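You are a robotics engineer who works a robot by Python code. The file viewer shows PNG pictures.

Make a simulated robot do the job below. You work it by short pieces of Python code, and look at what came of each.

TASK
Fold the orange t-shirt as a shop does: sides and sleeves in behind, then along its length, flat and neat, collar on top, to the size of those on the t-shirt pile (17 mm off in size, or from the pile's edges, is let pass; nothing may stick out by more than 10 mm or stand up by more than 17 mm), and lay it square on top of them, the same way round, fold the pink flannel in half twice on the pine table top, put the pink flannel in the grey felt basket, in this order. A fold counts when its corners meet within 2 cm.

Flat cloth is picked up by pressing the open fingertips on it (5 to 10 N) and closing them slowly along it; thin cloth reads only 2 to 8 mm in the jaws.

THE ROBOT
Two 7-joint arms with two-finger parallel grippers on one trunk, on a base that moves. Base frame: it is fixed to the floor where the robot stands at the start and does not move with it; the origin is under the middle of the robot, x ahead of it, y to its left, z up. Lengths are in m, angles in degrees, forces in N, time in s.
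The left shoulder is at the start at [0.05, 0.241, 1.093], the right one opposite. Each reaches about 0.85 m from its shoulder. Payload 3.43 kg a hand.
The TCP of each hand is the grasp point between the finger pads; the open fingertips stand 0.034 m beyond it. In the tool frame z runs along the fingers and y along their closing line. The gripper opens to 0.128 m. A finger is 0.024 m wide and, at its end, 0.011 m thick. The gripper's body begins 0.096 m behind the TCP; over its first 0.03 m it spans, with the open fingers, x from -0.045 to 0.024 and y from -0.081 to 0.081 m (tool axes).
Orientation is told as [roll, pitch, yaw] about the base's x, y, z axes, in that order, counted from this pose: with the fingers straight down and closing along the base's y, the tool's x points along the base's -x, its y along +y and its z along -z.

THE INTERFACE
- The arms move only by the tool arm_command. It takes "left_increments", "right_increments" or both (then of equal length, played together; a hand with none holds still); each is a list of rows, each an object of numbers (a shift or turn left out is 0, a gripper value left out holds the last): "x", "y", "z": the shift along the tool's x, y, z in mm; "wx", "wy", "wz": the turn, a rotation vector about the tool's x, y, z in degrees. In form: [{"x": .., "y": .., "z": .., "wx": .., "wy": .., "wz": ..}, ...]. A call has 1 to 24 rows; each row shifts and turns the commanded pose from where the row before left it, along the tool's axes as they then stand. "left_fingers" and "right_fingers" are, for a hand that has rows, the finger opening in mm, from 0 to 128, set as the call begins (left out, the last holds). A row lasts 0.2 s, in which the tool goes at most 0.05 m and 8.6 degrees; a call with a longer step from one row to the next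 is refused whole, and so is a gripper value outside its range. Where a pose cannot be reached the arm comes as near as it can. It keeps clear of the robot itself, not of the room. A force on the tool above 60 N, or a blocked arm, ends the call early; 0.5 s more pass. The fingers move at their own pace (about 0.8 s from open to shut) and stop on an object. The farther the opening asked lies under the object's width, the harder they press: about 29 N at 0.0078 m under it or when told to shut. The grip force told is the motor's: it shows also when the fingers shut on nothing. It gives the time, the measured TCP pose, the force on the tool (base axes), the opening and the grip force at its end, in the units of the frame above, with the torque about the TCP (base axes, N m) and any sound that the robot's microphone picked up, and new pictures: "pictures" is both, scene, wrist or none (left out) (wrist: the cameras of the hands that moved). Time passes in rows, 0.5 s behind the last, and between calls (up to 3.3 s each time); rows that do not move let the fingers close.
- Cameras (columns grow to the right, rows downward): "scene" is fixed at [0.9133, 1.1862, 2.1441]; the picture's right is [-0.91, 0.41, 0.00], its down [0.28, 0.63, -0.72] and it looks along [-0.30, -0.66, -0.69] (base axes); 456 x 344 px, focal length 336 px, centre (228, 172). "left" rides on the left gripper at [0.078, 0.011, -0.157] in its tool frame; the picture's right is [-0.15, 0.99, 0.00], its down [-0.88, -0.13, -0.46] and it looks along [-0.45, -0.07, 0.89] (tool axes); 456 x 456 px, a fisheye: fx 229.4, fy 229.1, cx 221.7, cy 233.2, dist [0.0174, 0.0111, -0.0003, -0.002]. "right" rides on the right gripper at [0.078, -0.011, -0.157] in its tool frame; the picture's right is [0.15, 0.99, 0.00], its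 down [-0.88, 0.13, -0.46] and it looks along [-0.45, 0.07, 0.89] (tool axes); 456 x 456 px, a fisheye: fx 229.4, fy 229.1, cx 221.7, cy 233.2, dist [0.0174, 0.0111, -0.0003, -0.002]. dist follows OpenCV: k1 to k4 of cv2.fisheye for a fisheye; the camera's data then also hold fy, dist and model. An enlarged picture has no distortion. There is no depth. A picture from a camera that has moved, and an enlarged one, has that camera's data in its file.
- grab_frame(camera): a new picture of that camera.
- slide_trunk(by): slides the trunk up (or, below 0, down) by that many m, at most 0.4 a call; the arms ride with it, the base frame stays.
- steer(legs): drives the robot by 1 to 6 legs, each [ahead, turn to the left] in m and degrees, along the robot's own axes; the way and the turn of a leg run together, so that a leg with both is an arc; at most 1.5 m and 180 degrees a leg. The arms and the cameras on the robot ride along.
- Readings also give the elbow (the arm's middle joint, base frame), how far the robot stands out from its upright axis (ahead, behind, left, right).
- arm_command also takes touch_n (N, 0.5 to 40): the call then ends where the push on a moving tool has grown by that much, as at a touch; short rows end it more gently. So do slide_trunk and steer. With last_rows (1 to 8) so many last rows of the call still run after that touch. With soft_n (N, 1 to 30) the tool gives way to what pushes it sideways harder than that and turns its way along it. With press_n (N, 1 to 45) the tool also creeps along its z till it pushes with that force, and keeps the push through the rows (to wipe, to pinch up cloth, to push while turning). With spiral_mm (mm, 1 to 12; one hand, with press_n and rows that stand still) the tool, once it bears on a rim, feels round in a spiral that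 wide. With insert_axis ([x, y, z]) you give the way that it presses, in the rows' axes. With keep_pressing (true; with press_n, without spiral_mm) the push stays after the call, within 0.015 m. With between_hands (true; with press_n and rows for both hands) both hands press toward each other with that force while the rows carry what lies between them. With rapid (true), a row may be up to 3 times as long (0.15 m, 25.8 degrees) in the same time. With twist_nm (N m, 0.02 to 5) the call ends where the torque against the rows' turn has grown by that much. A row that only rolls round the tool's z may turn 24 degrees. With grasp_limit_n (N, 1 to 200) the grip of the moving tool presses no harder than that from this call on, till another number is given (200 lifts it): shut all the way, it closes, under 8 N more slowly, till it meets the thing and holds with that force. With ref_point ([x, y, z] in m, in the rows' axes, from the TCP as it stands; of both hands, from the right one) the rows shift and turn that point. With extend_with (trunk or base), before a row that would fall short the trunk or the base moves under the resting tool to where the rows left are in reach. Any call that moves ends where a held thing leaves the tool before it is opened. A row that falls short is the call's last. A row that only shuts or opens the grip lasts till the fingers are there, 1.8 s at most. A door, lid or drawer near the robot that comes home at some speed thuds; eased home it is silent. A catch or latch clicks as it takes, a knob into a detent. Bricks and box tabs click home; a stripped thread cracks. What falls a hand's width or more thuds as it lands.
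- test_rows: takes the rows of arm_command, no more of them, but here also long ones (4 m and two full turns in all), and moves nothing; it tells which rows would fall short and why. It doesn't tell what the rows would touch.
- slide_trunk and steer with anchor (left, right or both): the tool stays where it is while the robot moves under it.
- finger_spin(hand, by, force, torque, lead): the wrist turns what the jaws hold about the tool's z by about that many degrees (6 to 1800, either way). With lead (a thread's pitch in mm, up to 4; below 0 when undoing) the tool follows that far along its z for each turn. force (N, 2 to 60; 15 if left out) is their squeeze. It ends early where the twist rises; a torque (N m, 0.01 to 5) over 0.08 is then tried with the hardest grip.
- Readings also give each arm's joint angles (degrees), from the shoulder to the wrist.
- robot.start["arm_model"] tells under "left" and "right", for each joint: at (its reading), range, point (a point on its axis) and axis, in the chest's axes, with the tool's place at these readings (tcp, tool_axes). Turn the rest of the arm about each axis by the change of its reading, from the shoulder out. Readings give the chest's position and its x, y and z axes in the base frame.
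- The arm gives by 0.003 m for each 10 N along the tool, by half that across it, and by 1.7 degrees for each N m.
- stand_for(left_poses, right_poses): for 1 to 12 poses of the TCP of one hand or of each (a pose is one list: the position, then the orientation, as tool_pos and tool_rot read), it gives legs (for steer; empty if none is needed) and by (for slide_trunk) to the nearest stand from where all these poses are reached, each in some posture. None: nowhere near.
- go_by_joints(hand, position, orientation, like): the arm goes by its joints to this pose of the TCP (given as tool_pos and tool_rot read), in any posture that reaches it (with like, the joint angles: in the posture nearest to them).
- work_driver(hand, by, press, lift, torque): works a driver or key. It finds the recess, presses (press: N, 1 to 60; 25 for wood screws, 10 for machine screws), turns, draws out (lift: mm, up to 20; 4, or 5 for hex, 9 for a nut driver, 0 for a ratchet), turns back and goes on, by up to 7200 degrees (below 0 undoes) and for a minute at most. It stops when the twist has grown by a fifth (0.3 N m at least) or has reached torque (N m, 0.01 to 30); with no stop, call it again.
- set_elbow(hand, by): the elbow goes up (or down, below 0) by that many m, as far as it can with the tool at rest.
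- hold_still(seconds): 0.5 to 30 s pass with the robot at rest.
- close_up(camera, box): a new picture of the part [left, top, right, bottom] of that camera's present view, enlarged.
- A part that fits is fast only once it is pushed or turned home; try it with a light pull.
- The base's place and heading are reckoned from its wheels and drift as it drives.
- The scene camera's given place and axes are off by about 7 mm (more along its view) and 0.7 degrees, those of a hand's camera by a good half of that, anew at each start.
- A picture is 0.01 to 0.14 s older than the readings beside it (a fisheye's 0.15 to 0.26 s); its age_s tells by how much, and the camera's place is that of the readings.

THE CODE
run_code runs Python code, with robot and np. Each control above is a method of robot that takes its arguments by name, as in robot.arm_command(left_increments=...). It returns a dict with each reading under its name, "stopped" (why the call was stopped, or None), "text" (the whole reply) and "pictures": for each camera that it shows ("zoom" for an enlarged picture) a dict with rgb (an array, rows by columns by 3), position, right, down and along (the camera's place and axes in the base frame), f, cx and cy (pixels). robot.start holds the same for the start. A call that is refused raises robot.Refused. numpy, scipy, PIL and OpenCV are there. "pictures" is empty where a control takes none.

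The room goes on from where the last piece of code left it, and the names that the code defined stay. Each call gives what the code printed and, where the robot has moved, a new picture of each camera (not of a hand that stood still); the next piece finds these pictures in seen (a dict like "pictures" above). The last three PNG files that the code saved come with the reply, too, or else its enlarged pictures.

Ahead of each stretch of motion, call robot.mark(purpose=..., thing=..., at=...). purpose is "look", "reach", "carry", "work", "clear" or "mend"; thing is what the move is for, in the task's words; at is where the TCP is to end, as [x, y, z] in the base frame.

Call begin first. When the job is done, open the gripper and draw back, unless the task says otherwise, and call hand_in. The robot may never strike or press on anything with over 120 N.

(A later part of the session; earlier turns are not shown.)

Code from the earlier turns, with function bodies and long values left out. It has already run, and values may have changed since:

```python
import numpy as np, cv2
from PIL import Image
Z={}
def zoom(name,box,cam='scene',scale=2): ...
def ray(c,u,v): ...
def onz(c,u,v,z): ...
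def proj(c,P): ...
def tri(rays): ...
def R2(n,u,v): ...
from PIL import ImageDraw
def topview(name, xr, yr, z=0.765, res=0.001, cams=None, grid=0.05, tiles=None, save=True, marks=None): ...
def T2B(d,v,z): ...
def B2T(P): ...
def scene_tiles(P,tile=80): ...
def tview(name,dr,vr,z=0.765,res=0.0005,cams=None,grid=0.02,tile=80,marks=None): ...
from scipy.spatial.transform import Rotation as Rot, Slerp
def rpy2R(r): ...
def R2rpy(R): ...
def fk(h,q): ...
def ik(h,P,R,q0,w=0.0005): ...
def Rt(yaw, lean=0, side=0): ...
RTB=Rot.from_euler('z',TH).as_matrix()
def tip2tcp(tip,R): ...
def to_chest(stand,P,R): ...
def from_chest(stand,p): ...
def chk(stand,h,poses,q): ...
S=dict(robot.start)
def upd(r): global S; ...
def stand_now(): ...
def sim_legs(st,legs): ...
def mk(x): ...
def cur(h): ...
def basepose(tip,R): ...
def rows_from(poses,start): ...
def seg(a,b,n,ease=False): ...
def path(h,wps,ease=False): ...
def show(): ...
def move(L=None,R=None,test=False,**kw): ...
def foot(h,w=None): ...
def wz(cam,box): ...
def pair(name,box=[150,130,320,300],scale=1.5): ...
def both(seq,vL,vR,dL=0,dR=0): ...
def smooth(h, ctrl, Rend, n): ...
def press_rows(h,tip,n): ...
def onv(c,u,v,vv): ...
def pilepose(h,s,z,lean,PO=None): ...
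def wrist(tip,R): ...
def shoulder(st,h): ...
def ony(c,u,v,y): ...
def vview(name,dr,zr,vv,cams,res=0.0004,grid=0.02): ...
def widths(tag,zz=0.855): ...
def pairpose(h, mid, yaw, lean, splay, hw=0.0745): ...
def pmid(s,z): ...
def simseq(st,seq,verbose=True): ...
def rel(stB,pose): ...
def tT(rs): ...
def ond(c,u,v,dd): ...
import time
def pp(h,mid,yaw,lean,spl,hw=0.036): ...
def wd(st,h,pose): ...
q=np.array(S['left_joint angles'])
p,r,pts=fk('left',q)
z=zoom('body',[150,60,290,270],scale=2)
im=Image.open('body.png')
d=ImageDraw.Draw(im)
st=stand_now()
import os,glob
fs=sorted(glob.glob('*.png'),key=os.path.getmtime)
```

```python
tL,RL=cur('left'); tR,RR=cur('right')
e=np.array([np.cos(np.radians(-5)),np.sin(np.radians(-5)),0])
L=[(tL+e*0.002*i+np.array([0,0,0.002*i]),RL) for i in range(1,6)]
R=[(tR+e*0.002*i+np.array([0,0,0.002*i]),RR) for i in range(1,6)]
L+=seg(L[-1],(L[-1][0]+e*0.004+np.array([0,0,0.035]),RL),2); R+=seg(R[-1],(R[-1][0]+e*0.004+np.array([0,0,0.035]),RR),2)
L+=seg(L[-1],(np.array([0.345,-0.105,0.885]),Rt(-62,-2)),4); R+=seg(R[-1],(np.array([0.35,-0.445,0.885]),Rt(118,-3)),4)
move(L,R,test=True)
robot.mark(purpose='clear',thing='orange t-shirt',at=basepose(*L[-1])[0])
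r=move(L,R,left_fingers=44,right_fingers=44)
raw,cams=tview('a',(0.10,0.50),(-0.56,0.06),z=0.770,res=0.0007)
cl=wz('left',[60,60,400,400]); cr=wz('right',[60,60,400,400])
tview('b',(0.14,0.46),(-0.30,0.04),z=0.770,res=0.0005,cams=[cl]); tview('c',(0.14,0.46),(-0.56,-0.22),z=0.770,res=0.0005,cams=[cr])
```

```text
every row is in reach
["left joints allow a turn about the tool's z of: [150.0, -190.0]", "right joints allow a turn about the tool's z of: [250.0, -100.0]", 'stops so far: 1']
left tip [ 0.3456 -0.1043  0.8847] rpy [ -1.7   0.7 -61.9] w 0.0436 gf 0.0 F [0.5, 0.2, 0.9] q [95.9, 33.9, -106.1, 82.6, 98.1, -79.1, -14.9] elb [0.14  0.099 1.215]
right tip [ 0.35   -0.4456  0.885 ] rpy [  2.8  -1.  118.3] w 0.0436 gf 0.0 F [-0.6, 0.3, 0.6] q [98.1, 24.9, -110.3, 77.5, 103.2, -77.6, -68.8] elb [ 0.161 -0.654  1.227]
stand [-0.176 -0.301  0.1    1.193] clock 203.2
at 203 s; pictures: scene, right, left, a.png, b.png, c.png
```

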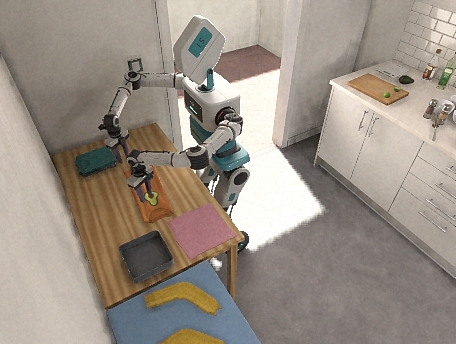

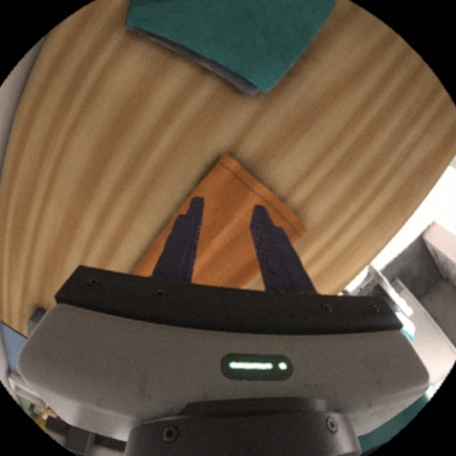

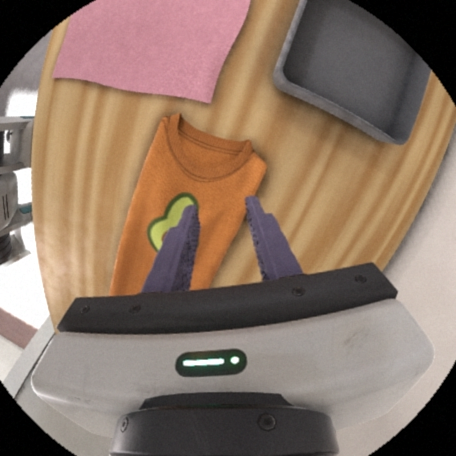

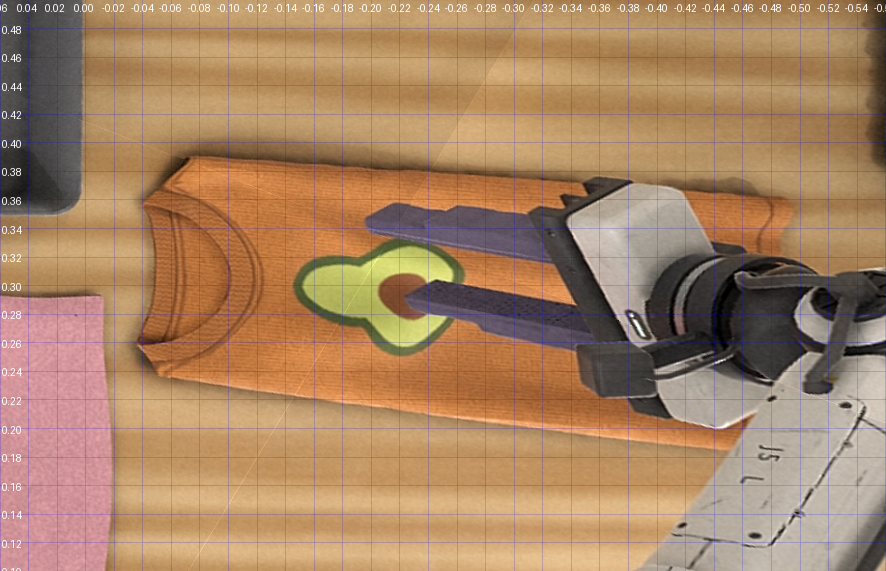

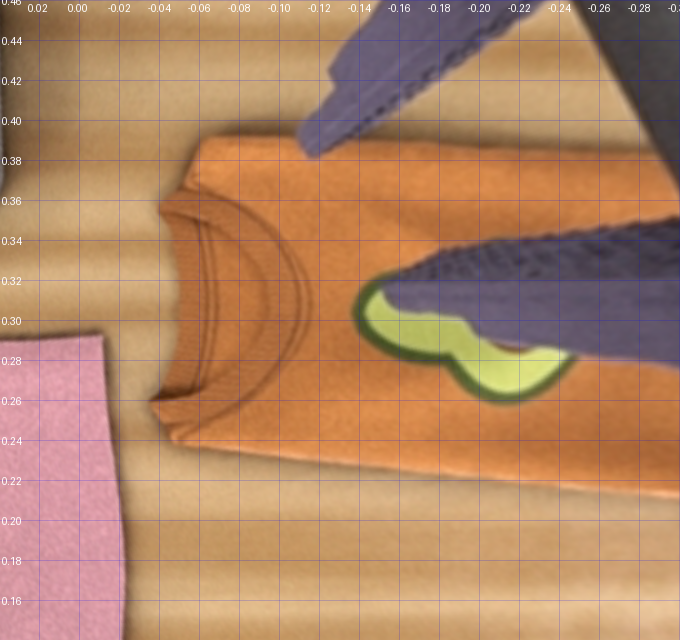

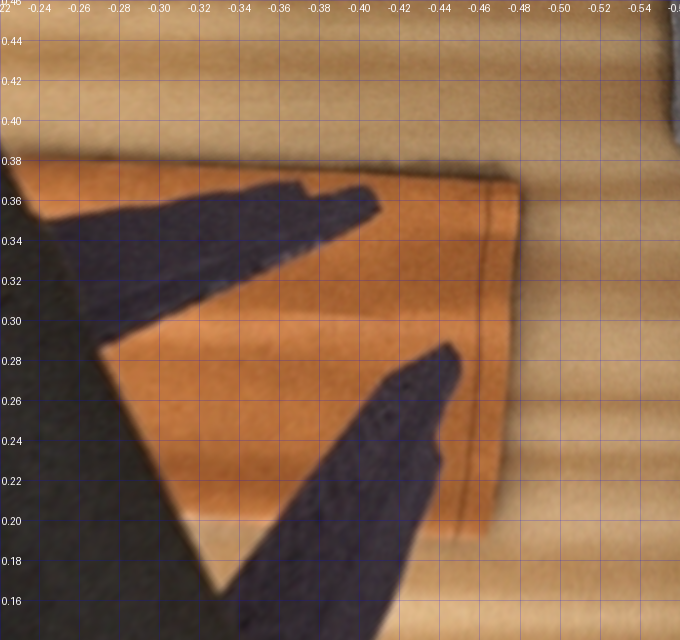

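```python
MID=np.array([0.2985,-0.265,0.762]); YW=85.3
for spl in[(17,9),(14,7),(12,6),(10,5),(9,3)]:
    L=[pp('left',MID+[0,0,0.07],YW,0,spl),pp('left',MID,YW,0,spl),pp('left',MID+[0,0,0.25],YW,0,spl)]
    R=[pp('right',MID+[0,0,0.07],YW,0,spl),pp('right',MID,YW,0,spl),pp('right',MID+[0,0,0.25],YW,0,spl)]
    print(spl); move(L,R,test=True,)
```

```text
(17, 9)
every row is in reach
(14, 7)
every row is in reach
(12, 6)
every row is in reach
(10, 5)
every row is in reach
(9, 3)
every row is in reach
at 203 s; pictures: scene
```

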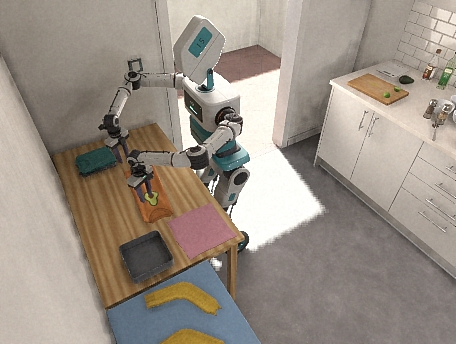

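```python
for spl,hw in[((5,2),0.036),((0,0),0.036),((0,0),0.02)]:
    L=[pp('left',MID+[0,0,0.07],YW,0,spl,hw),pp('left',MID,YW,0,spl,hw)]
    R=[pp('right',MID+[0,0,0.07],YW,0,spl,hw),pp('right',MID,YW,0,spl,hw)]
    print(spl,hw); move(L,R,test=True)
z=zoom('a',[105,130,185,215],scale=2)
im=Image.open('a.png'); d=ImageDraw.Draw(im)
t,Rm=cur('left')
for back in[0,0.13,0.16,0.2,0.235,0.27]:
    for x,col in[(0,'red'),(-0.045,'yellow'),(-0.06,'cyan')]:
        P=T2B(*(t-Rm[:,2]*back+Rm[:,0]*x)); uv=proj(z,np.array([P]))[0]*2
        d.ellipse([uv[0]-3,uv[1]-3,uv[0]+3,uv[1]+3],fill=col)
im.save('a.png')
```

```text
(5, 2) 0.036
every row is in reach
(0, 0) 0.036
right hand would fall short: row 1, 2 (row 1: the arm would meet the other arm; short by 0.007 m and 2.0 degrees; another posture of the arm reaches the last pose; with extend_with the robot looks for a place from which the rows are in reach)
(0, 0) 0.02
every row is in reach
a 1361.9 563.9 170.0 (344, 456, 3)
at 203 s; pictures: scene, a.png
```

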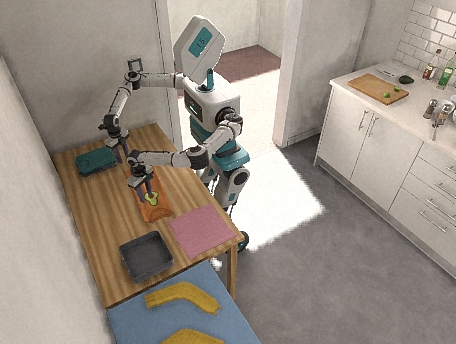

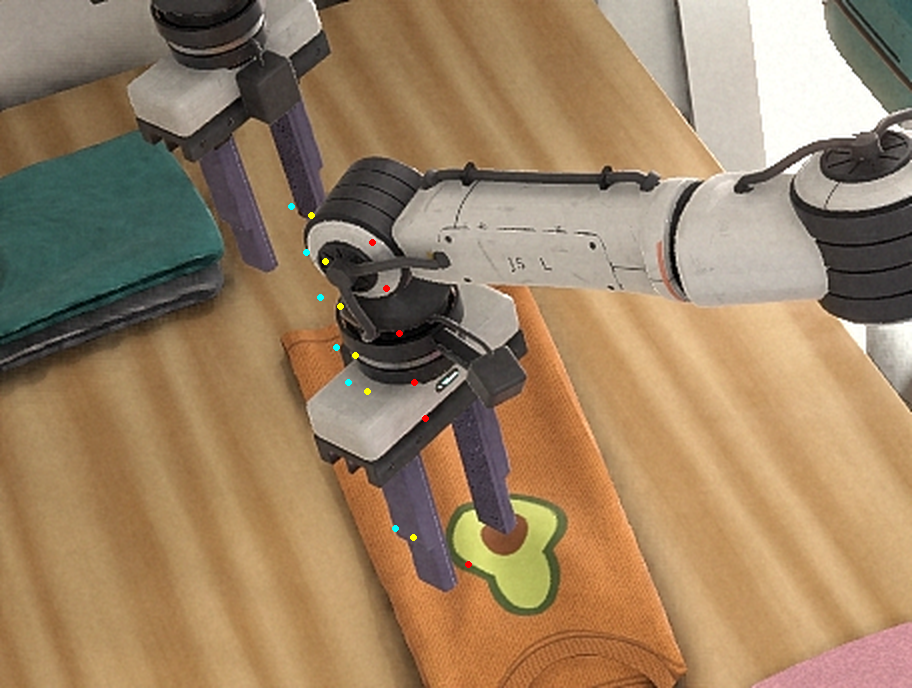

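```python
from scipy.spatial import cKDTree
def handpts(t,R):
    pts=[]
    for x in np.linspace(-0.047,0.026,6):
        for y in np.linspace(-0.083,0.083,12):
            for b in np.linspace(0.13,0.18,4): pts.append([x,y,-b])
    for a in np.linspace(0,2*np.pi,20,endpoint=False):
        for b in np.linspace(0.18,0.24,4): pts.append([0.047*np.cos(a),0.047*np.sin(a),-b])
        for b in np.linspace(0.24,0.31,4): pts.append([0.06*np.cos(a),0.06*np.sin(a),-b])
    for x in(-.012,.012):
        for y in np.linspace(-0.06,0.06,9):
            for b in np.linspace(0,0.13,8): pts.append([x,y,-b])
    for x in(0.06,0.1):
        for y in(-0.03,0,0.03):
            for b in(0.18,0.21): pts.append([x,y,-b])
    return t+np.array(pts)@R.T
def clearance(L,R): return [round(float(cKDTree(handpts(*a)).query(handpts(*b))[0].min()),3) for a,b in zip(L,R)]
SPL=(14,6)
hl=pp('left',MID+[0,0,0.06],YW,0,SPL); hr=pp('right',MID+[0,0,0.06],YW,0,SPL)
L=smooth('left',[(0.28,-0.15,0.89),(0.245,-0.245,0.875),hl[0]],hl[1],12)
R=smooth('right',[(0.36,-0.40,0.89),(0.35,-0.29,0.875),hr[0]],hr[1],12)
print(clearance(L,R)); move(L,R,test=True)
robot.mark(purpose='reach',thing='orange t-shirt',at=basepose(*pp('left',MID,YW,0,SPL))[0])
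r=move(L,R,left_fingers=80,right_fingers=80)
cl=wz('left',[40,40,416,416]); cr=wz('right',[40,40,416,416])
mk=foot('left')+foot('right')
tview('b',(0.16,0.44),(-0.52,0.0),z=0.772,res=0.0005,cams=[cl],marks=mk); tview('c',(0.16,0.44),(-0.52,0.0),z=0.772,res=0.0005,cams=[cr],marks=mk)
```

```text
[0.195, 0.175, 0.151, 0.123, 0.097, 0.074, 0.057, 0.046, 0.039, 0.032, 0.026, 0.02]
every row is in reach
["left joints allow a turn about the tool's z of: [260.0, -130.0]", "right joints allow a turn about the tool's z of: [300.0, -50.0]", 'stops so far: 1']
left tip [ 0.2654 -0.2624  0.8225] rpy [ -0.1 -13.8  -4.8] w 0.0805 gf 0.1 F [-0.7, -2.2, 1.5] q [89.9, 18.8, -110.5, 106.0, 69.4, -69.3, 88.4] elb [0.172 0.024 1.188]
right tip [ 0.3329 -0.2667  0.8225] rpy [-1.000e-01 -6.500e+00  1.752e+02] w 0.0796 gf 0.0 F [-2.0, -1.0, -0.8] q [85.1, -4.5, -105.0, 50.5, 101.4, -78.8, -121.5] elb [ 0.18  -0.497  1.164]
stand [-0.176 -0.301  0.1    1.195] clock 206.2
at 206 s; pictures: scene, right, left, b.png, c.png
```

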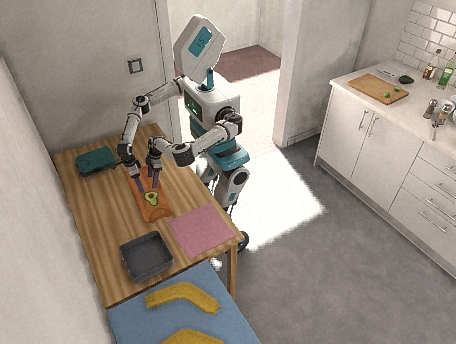

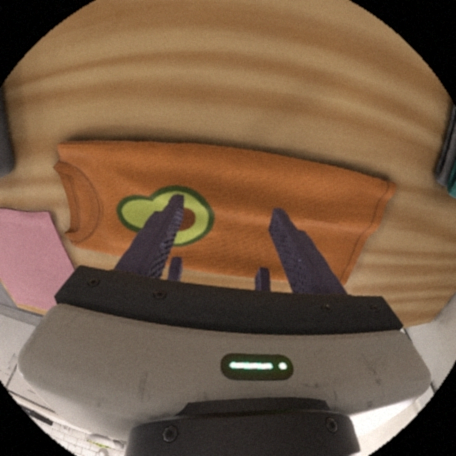

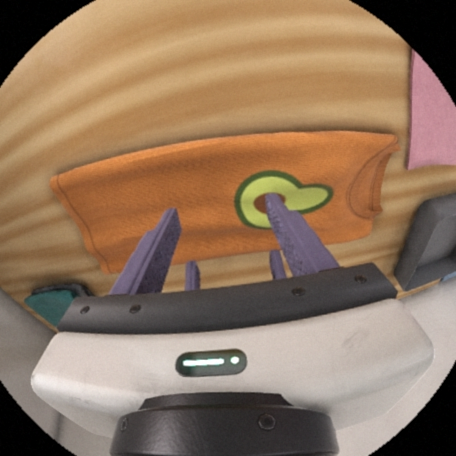

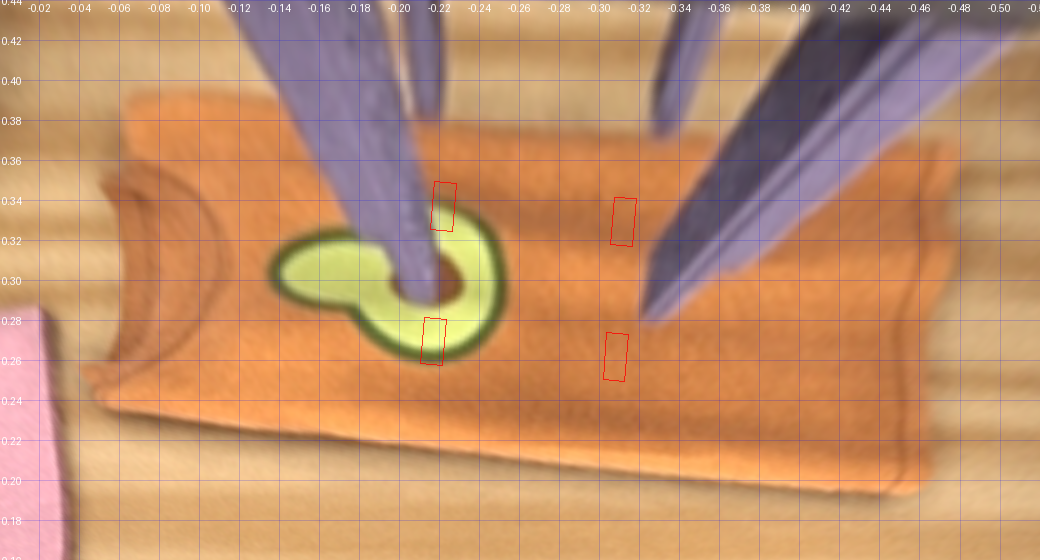

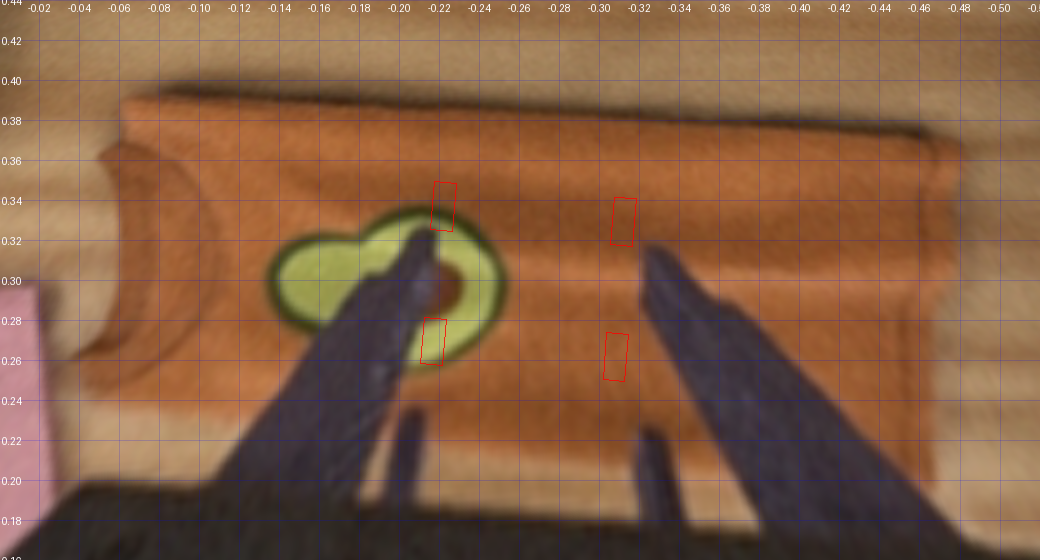

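```python
MID=np.array([0.2980,-0.2630,0.0])
def at_z(h,z,zc):
    t,R=pp(h,MID+[0,0,zc],YW,0,SPL); return t-R[:,2]*(z-zc)/(-R[2,2]),R
pl=at_z('left',0.779,0.768); pr=at_z('right',0.777,0.766)
L=path('left',[(pl[0],pl[1],3)],True); R=path('right',[(pr[0],pr[1],3)],True)
r=move(L,R)
r=upd(robot.arm_command(left_increments=press_rows('left',at_z('left',0.774,0.768)[0],9),right_increments=press_rows('right',at_z('right',0.772,0.766)[0],9),press_n=7)); show(); print(r['stopped'],S['left_mean force'],S['right_mean force'],S['left_torque'],S['right_torque'])
pair('a',[110,110,350,350])
```

```text
["left joints allow a turn about the tool's z of: [270.0, -140.0]", "right joints allow a turn about the tool's z of: [300.0, -50.0]", 'stops so far: 1']
left tip [ 0.2634 -0.2606  0.7789] rpy [ -0.1 -13.8  -4.8] w 0.0805 gf 0.0 F [0.2, 0.5, 1.4] q [85.7, 17.6, -114.0, 103.1, 64.5, -65.7, 89.8] elb [0.172 0.018 1.164]
right tip [ 0.3343 -0.2656  0.7774] rpy [ -0.4  -5.9 175.2] w 0.0796 gf 0.0 F [-0.7, -0.8, 0.3] q [80.0, -6.3, -106.0, 45.9, 98.5, -75.2, -123.5] elb [ 0.175 -0.487  1.136]
stand [-0.176 -0.301  0.1    1.195] clock 207.2
left tip [ 0.2655 -0.2598  0.7679] rpy [  0.  -13.8  -4.8] w 0.0805 gf 0.6 F [-1.1, 0.1, 3.2] q [84.3, 17.3, -114.4, 101.6, 63.5, -64.8, 89.4] elb [0.172 0.017 1.157]
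right tip [ 0.3328 -0.266   0.7657] rpy [ -0.4  -5.6 175.2] w 0.0796 gf 0.3 F [-1.5, -0.1, 6.3] q [78.6, -6.5, -106.2, 45.2, 97.5, -74.2, -123.5] elb [ 0.173 -0.486  1.129]
stand [-0.176 -0.301  0.1    1.195] clock 209.5
None [0.01, 0.17, 2.61] [0.02, -0.07, 5.76] [0.04, 0.07, -0.02] [0.23, -0.25, 0.0]
at 210 s; pictures: scene, right, left, a.png
```

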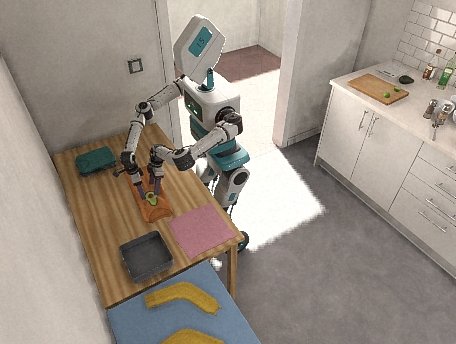

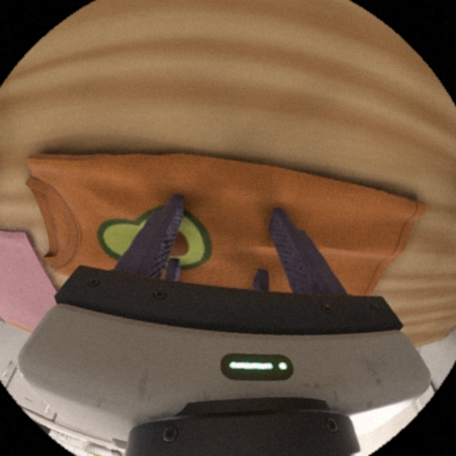

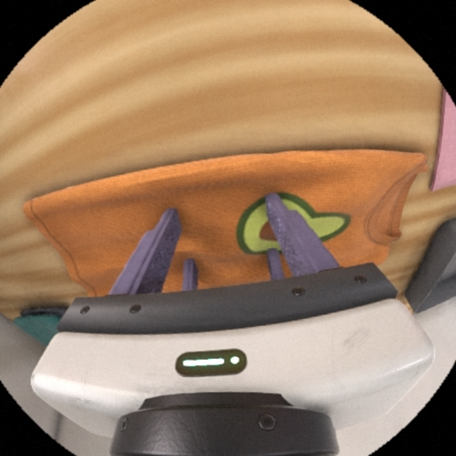

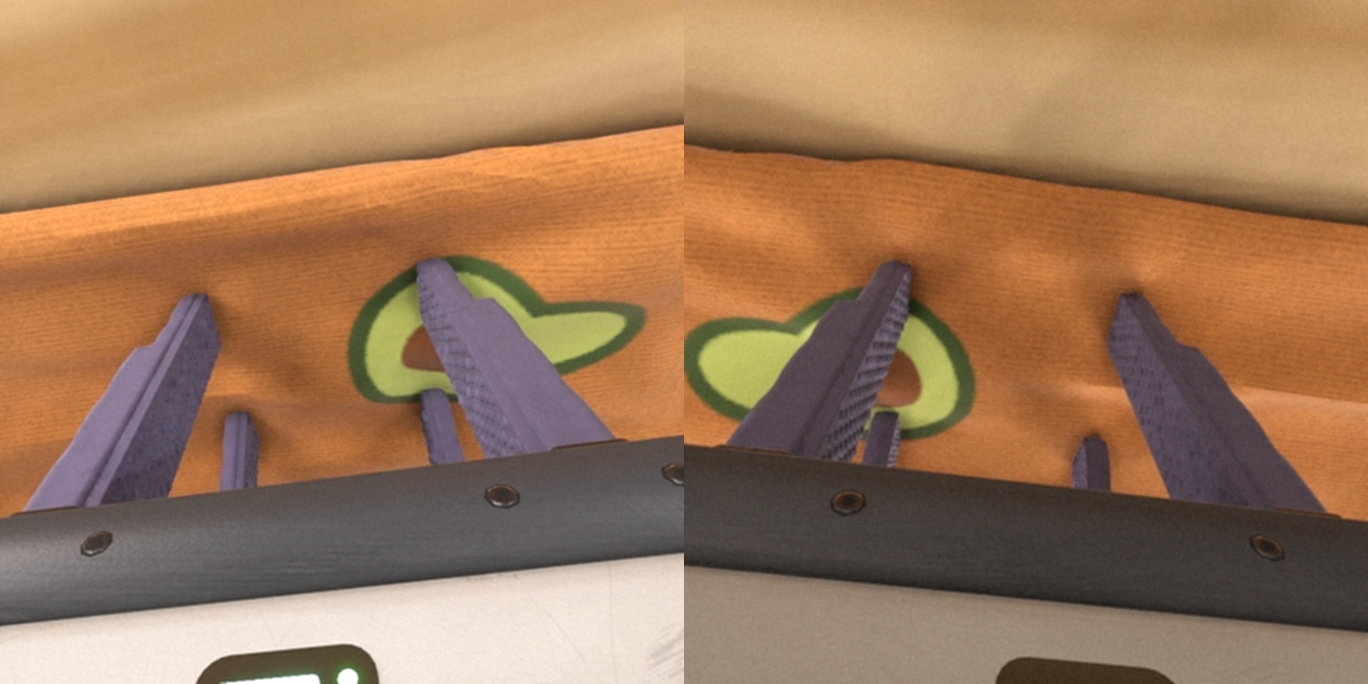

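```python
r=upd(robot.arm_command(left_increments=[dict(x=0)]*5,right_increments=[dict(x=0)]*5,press_n=7)); show(); print(r['stopped'],S['left_mean force'],S['right_mean force'],S['left_torque'],S['right_torque'])
for h in['left','right']:
    t,Rm=cur(h); print(h,'finger z',[round(float((t+Rm[:,1]*s*0.045)[2]),4) for s in(-1,1)],'v',[round(float((t+Rm[:,1]*s*0.045)[1]),3) for s in(-1,1)], 'torque table',RTB.T@np.array(S[h+'_torque']))
```

```text
left tip [ 0.266  -0.2602  0.767 ] rpy [  0.1 -14.1  -4.9] w 0.0796 gf 0.0 F [0.0, -0.3, 5.7] q [84.2, 17.1, -114.5, 101.6, 62.9, -64.9, 89.7] elb [0.172 0.016 1.156]
right tip [ 0.3326 -0.2659  0.7657] rpy [ -0.4  -5.5 175.1] w 0.0796 gf 0.3 F [-0.3, -0.7, 7.4] q [78.6, -6.5, -106.2, 45.4, 97.4, -74.2, -123.4] elb [ 0.173 -0.486  1.129]
stand [-0.176 -0.301  0.1    1.195] clock 211.1
None [-0.37, 0.1, 5.42] [-0.68, -0.27, 7.11] [-0.04, 0.25, 0.03] [0.3, -0.28, -0.01]
left finger z [0.7669, 0.7671] v [-0.305, -0.215] torque table [-0.00967608  0.25299481  0.03      ]
right finger z [0.766, 0.7653] v [-0.221, -0.311] torque table [ 0.26418889 -0.31401311 -0.01      ]
at 211 s; pictures: scene
```

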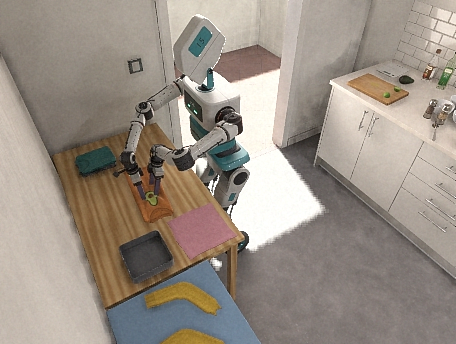

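```python
robot.mark(purpose='work',thing='orange t-shirt',at=basepose(*pp('left',MID+[0,0,0.768],YW,0,SPL))[0])
r=upd(robot.arm_command(left_increments=[dict(x=0)]*12,right_increments=[dict(x=0)]*12,press_n=7,left_fingers=0,right_fingers=0,grasp_limit_n=7.5)); show(); print(r['stopped'],S['left_mean force'],S['right_mean force'])
pair('a',[110,110,350,350])
z=zoom('b',[120,160,180,225],scale=2)
```

```text
left tip [ 0.2669 -0.2605  0.7669] rpy [  0.  -14.2  -4.7] w 0.0112 gf 5.3 F [-0.8, 0.3, 9.1] q [83.8, 17.2, -114.1, 101.4, 62.6, -65.1, 89.6] elb [0.172 0.017 1.154]
right tip [ 0.3325 -0.2658  0.7665] rpy [ -0.5  -5.4 175.4] w 0.0119 gf 5.9 F [-1.1, 1.4, 6.9] q [78.4, -6.2, -105.6, 45.9, 96.6, -74.3, -123.3] elb [ 0.172 -0.488  1.128]
stand [-0.176 -0.301  0.1    1.195] clock 219.1
None [0.89, 0.18, 7.61] [-0.67, 0.39, 7.1]
b 1781.0 640.8 63.5 (344, 456, 3)
at 219 s; pictures: scene, right, left, a.png, b.png
```

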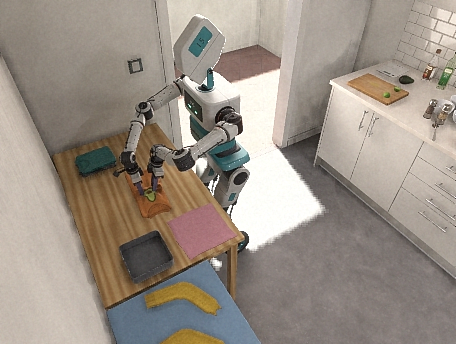

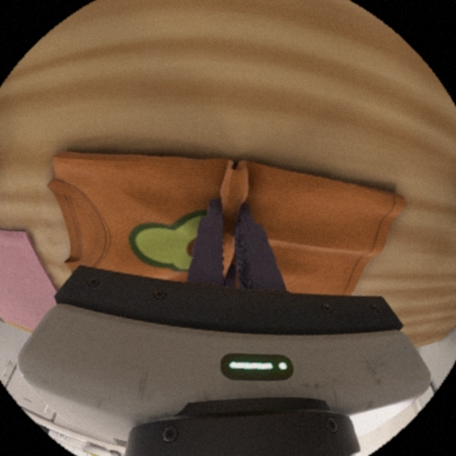

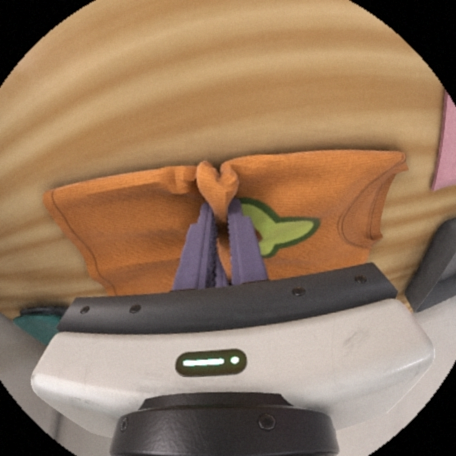

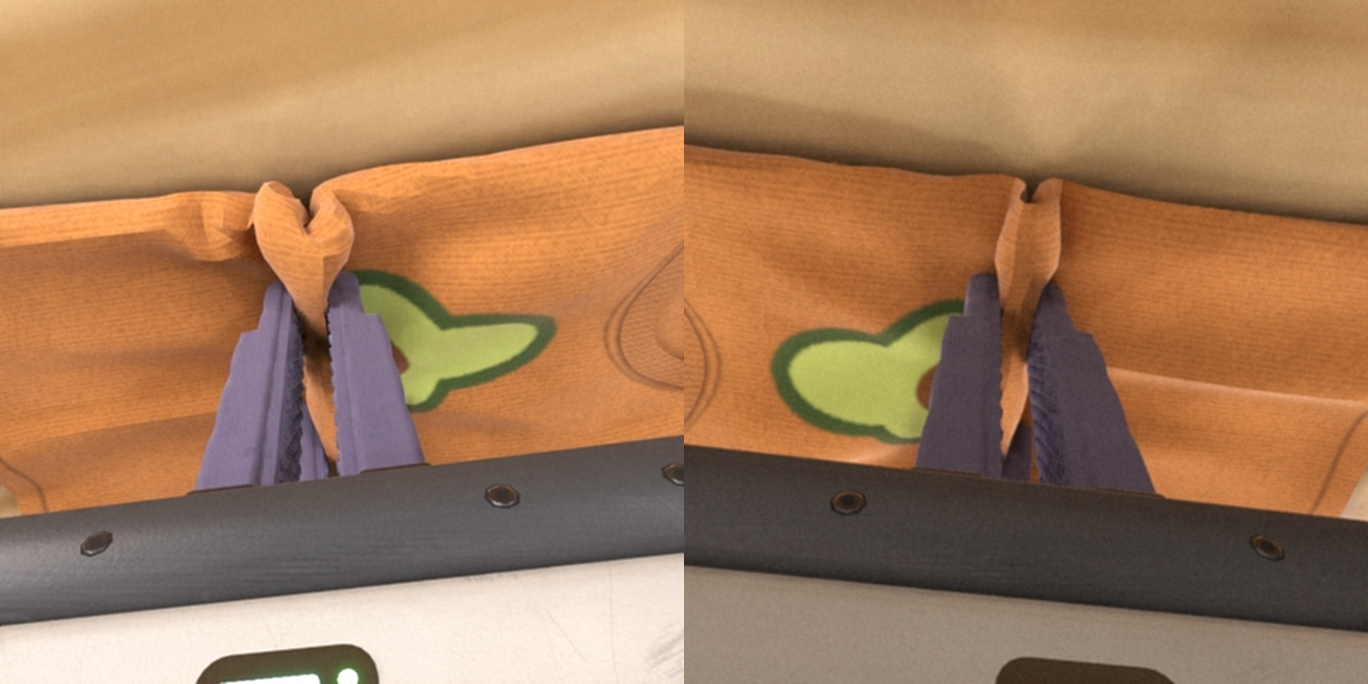

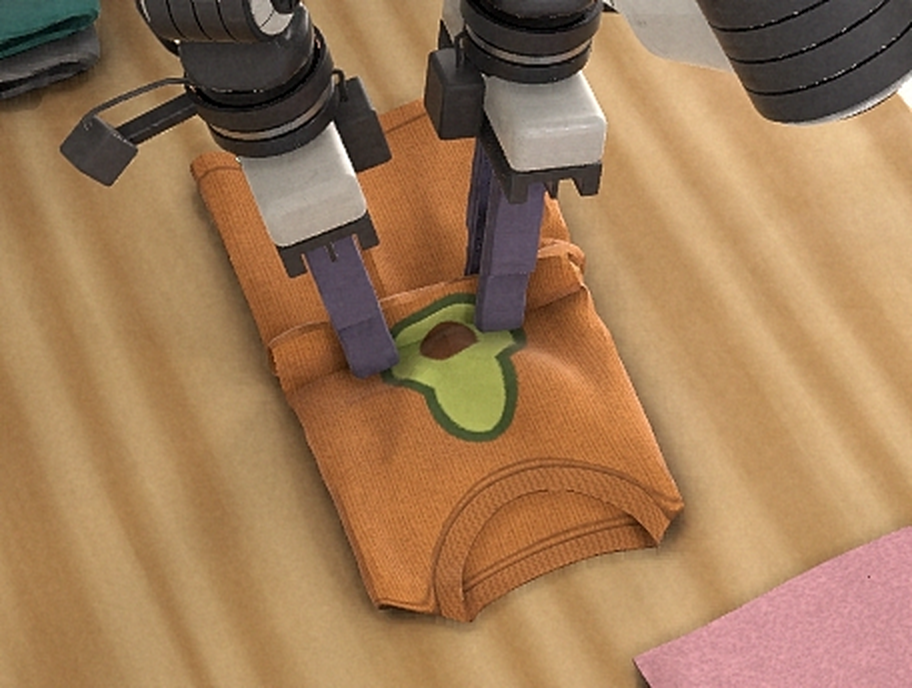

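```python
tL,RL=cur('left'); tR,RR=cur('right')
print('gap',np.linalg.norm(tL-tR))
RL=pp('left',MID,YW,0,SPL)[1]; RR=pp('right',MID,YW,0,SPL)[1]
dz=[0,0.002,0.007,0.016,0.03,0.048,0.068,0.088,0.106,0.122,0.134,0.14]
L=[(tL+[0,0,z],RL) for z in dz]; R=[(tR+[0,0,z],RR) for z in dz]
robot.mark(purpose='work',thing='orange t-shirt',at=basepose(tL+[0,0,0.24],RL)[0])
r=move(L,R,grasp_limit_n=25)
pair('a',[110,110,350,350])
z=zoom('b',[115,150,175,215],scale=2)
```

```text
gap 0.06580794881546083
["left joints allow a turn about the tool's z of: [250.0, -90.0]", "right joints allow a turn about the tool's z of: [300.0, -50.0]", 'stops so far: 1']
left tip [ 0.2671 -0.2594  0.9039] rpy [  0.1 -13.9  -4.6] w 0.0077 gf 23.8 F [0.2, -0.7, -0.8] q [97.7, 21.4, -103.5, 109.6, 79.1, -76.2, 85.5] elb [0.166 0.037 1.229]
right tip [ 0.3326 -0.2653  0.9036] rpy [  0.5  -6.2 175.2] w 0.0076 gf 23.1 F [-0.1, 0.9, -0.2] q [92.0, -2.9, -99.0, 54.5, 102.2, -87.2, -118.7] elb [ 0.182 -0.505  1.202]
stand [-0.176 -0.301  0.1    1.195] clock 221.9
b 1781.0 667.3 116.4 (344, 456, 3)
at 222 s; pictures: scene, right, left, a.png, b.png
```

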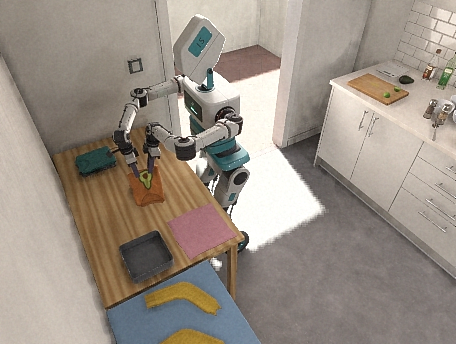

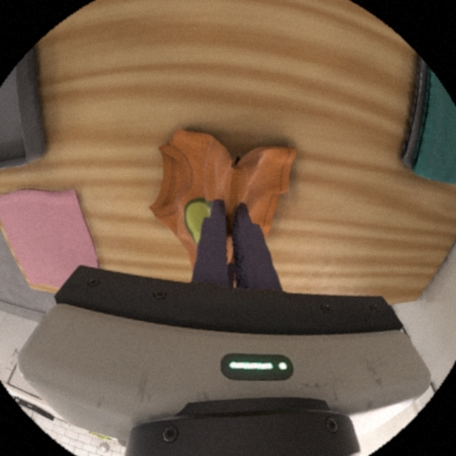

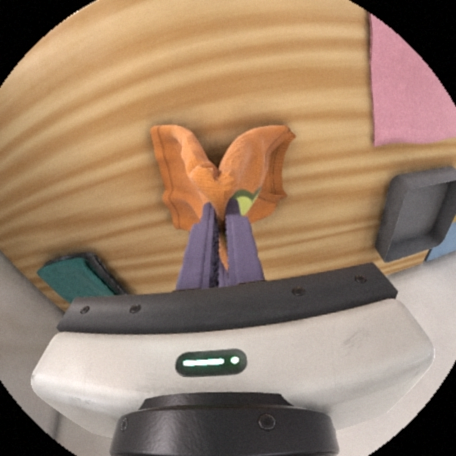

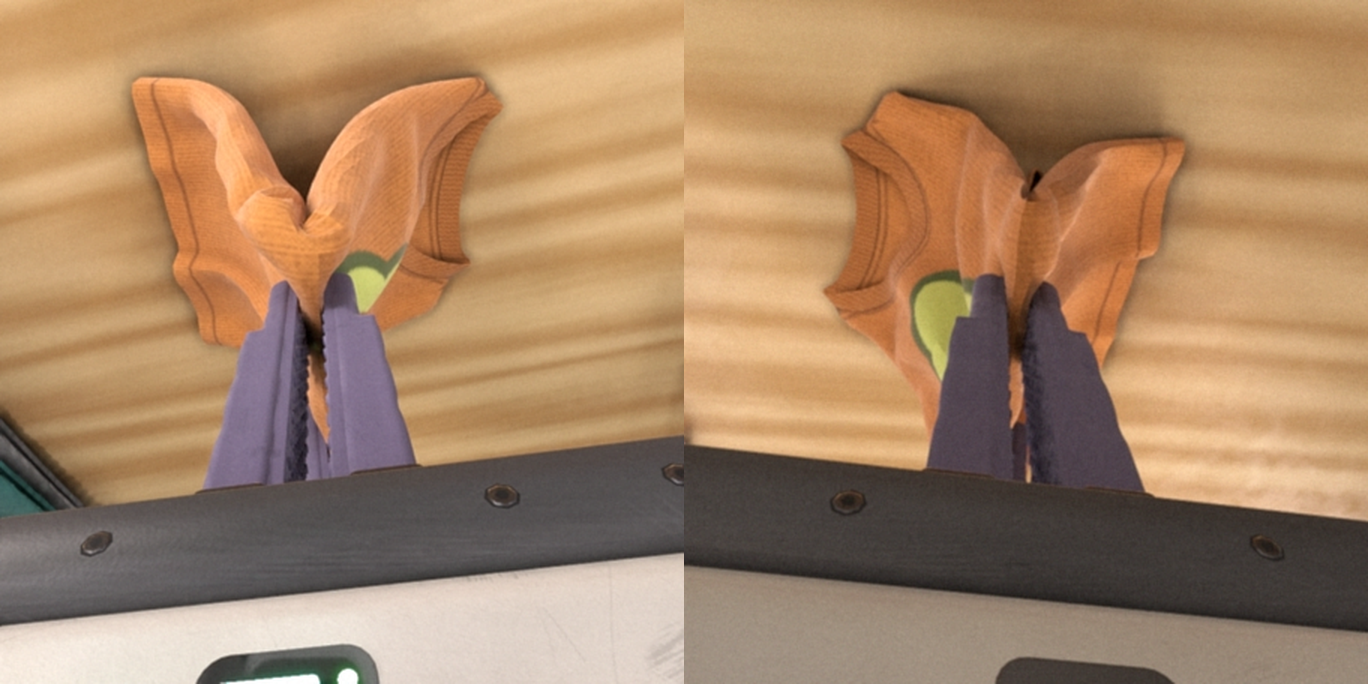

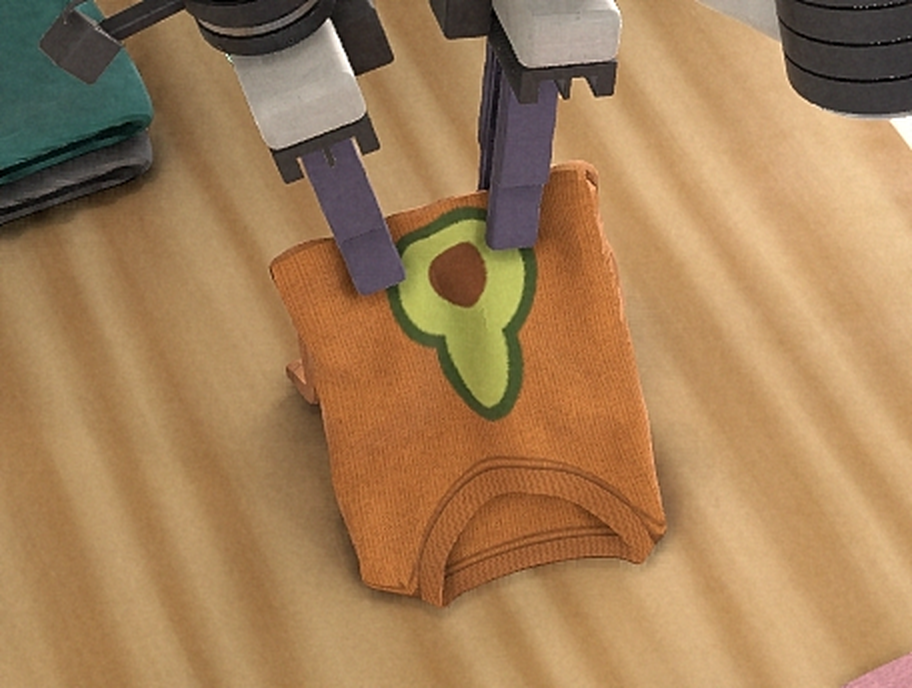

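```python
tL,_=cur('left'); tR,_=cur('right')
zL=1.02-tL[2]; zR=1.02-tR[2]
f=[0.04,0.13,0.24,0.35,0.46,0.57,0.69,0.81,0.92,1.0]
L=[(tL+[0,0,zL*s],RL) for s in f]; R=[(tR+[0,0,zR*s],RR) for s in f]
r=move(L,R)
pair('a',[130,130,330,330])
z=zoom('b',[110,135,170,200],scale=2)
vview('c',(0.17,0.43),(0.78,1.10),-0.245,[z])
```

```text
["left joints allow a turn about the tool's z of: [250.0, -90.0]", "right joints allow a turn about the tool's z of: [300.0, -50.0]", 'stops so far: 1']
left tip [ 0.2676 -0.2598  1.0197] rpy [  0.1 -13.9  -4.6] w 0.0077 gf 23.8 F [-0.1, -0.6, -1.2] q [108.3, 22.3, -93.7, 107.3, 93.4, -85.8, 80.2] elb [0.153 0.041 1.286]
right tip [ 0.3329 -0.2658  1.0196] rpy [ 1.000e-01 -6.000e+00  1.753e+02] w 0.0076 gf 23.9 F [-1.5, 1.2, -0.7] q [102.3, -3.3, -92.9, 51.9, 107.0, -97.8, -119.3] elb [ 0.176 -0.502  1.259]
stand [-0.176 -0.301  0.1    1.195] clock 224.6
b 1781.0 693.7 195.8 (344, 456, 3)
at 226 s; pictures: scene, right, left, a.png, b.png, c.png
```

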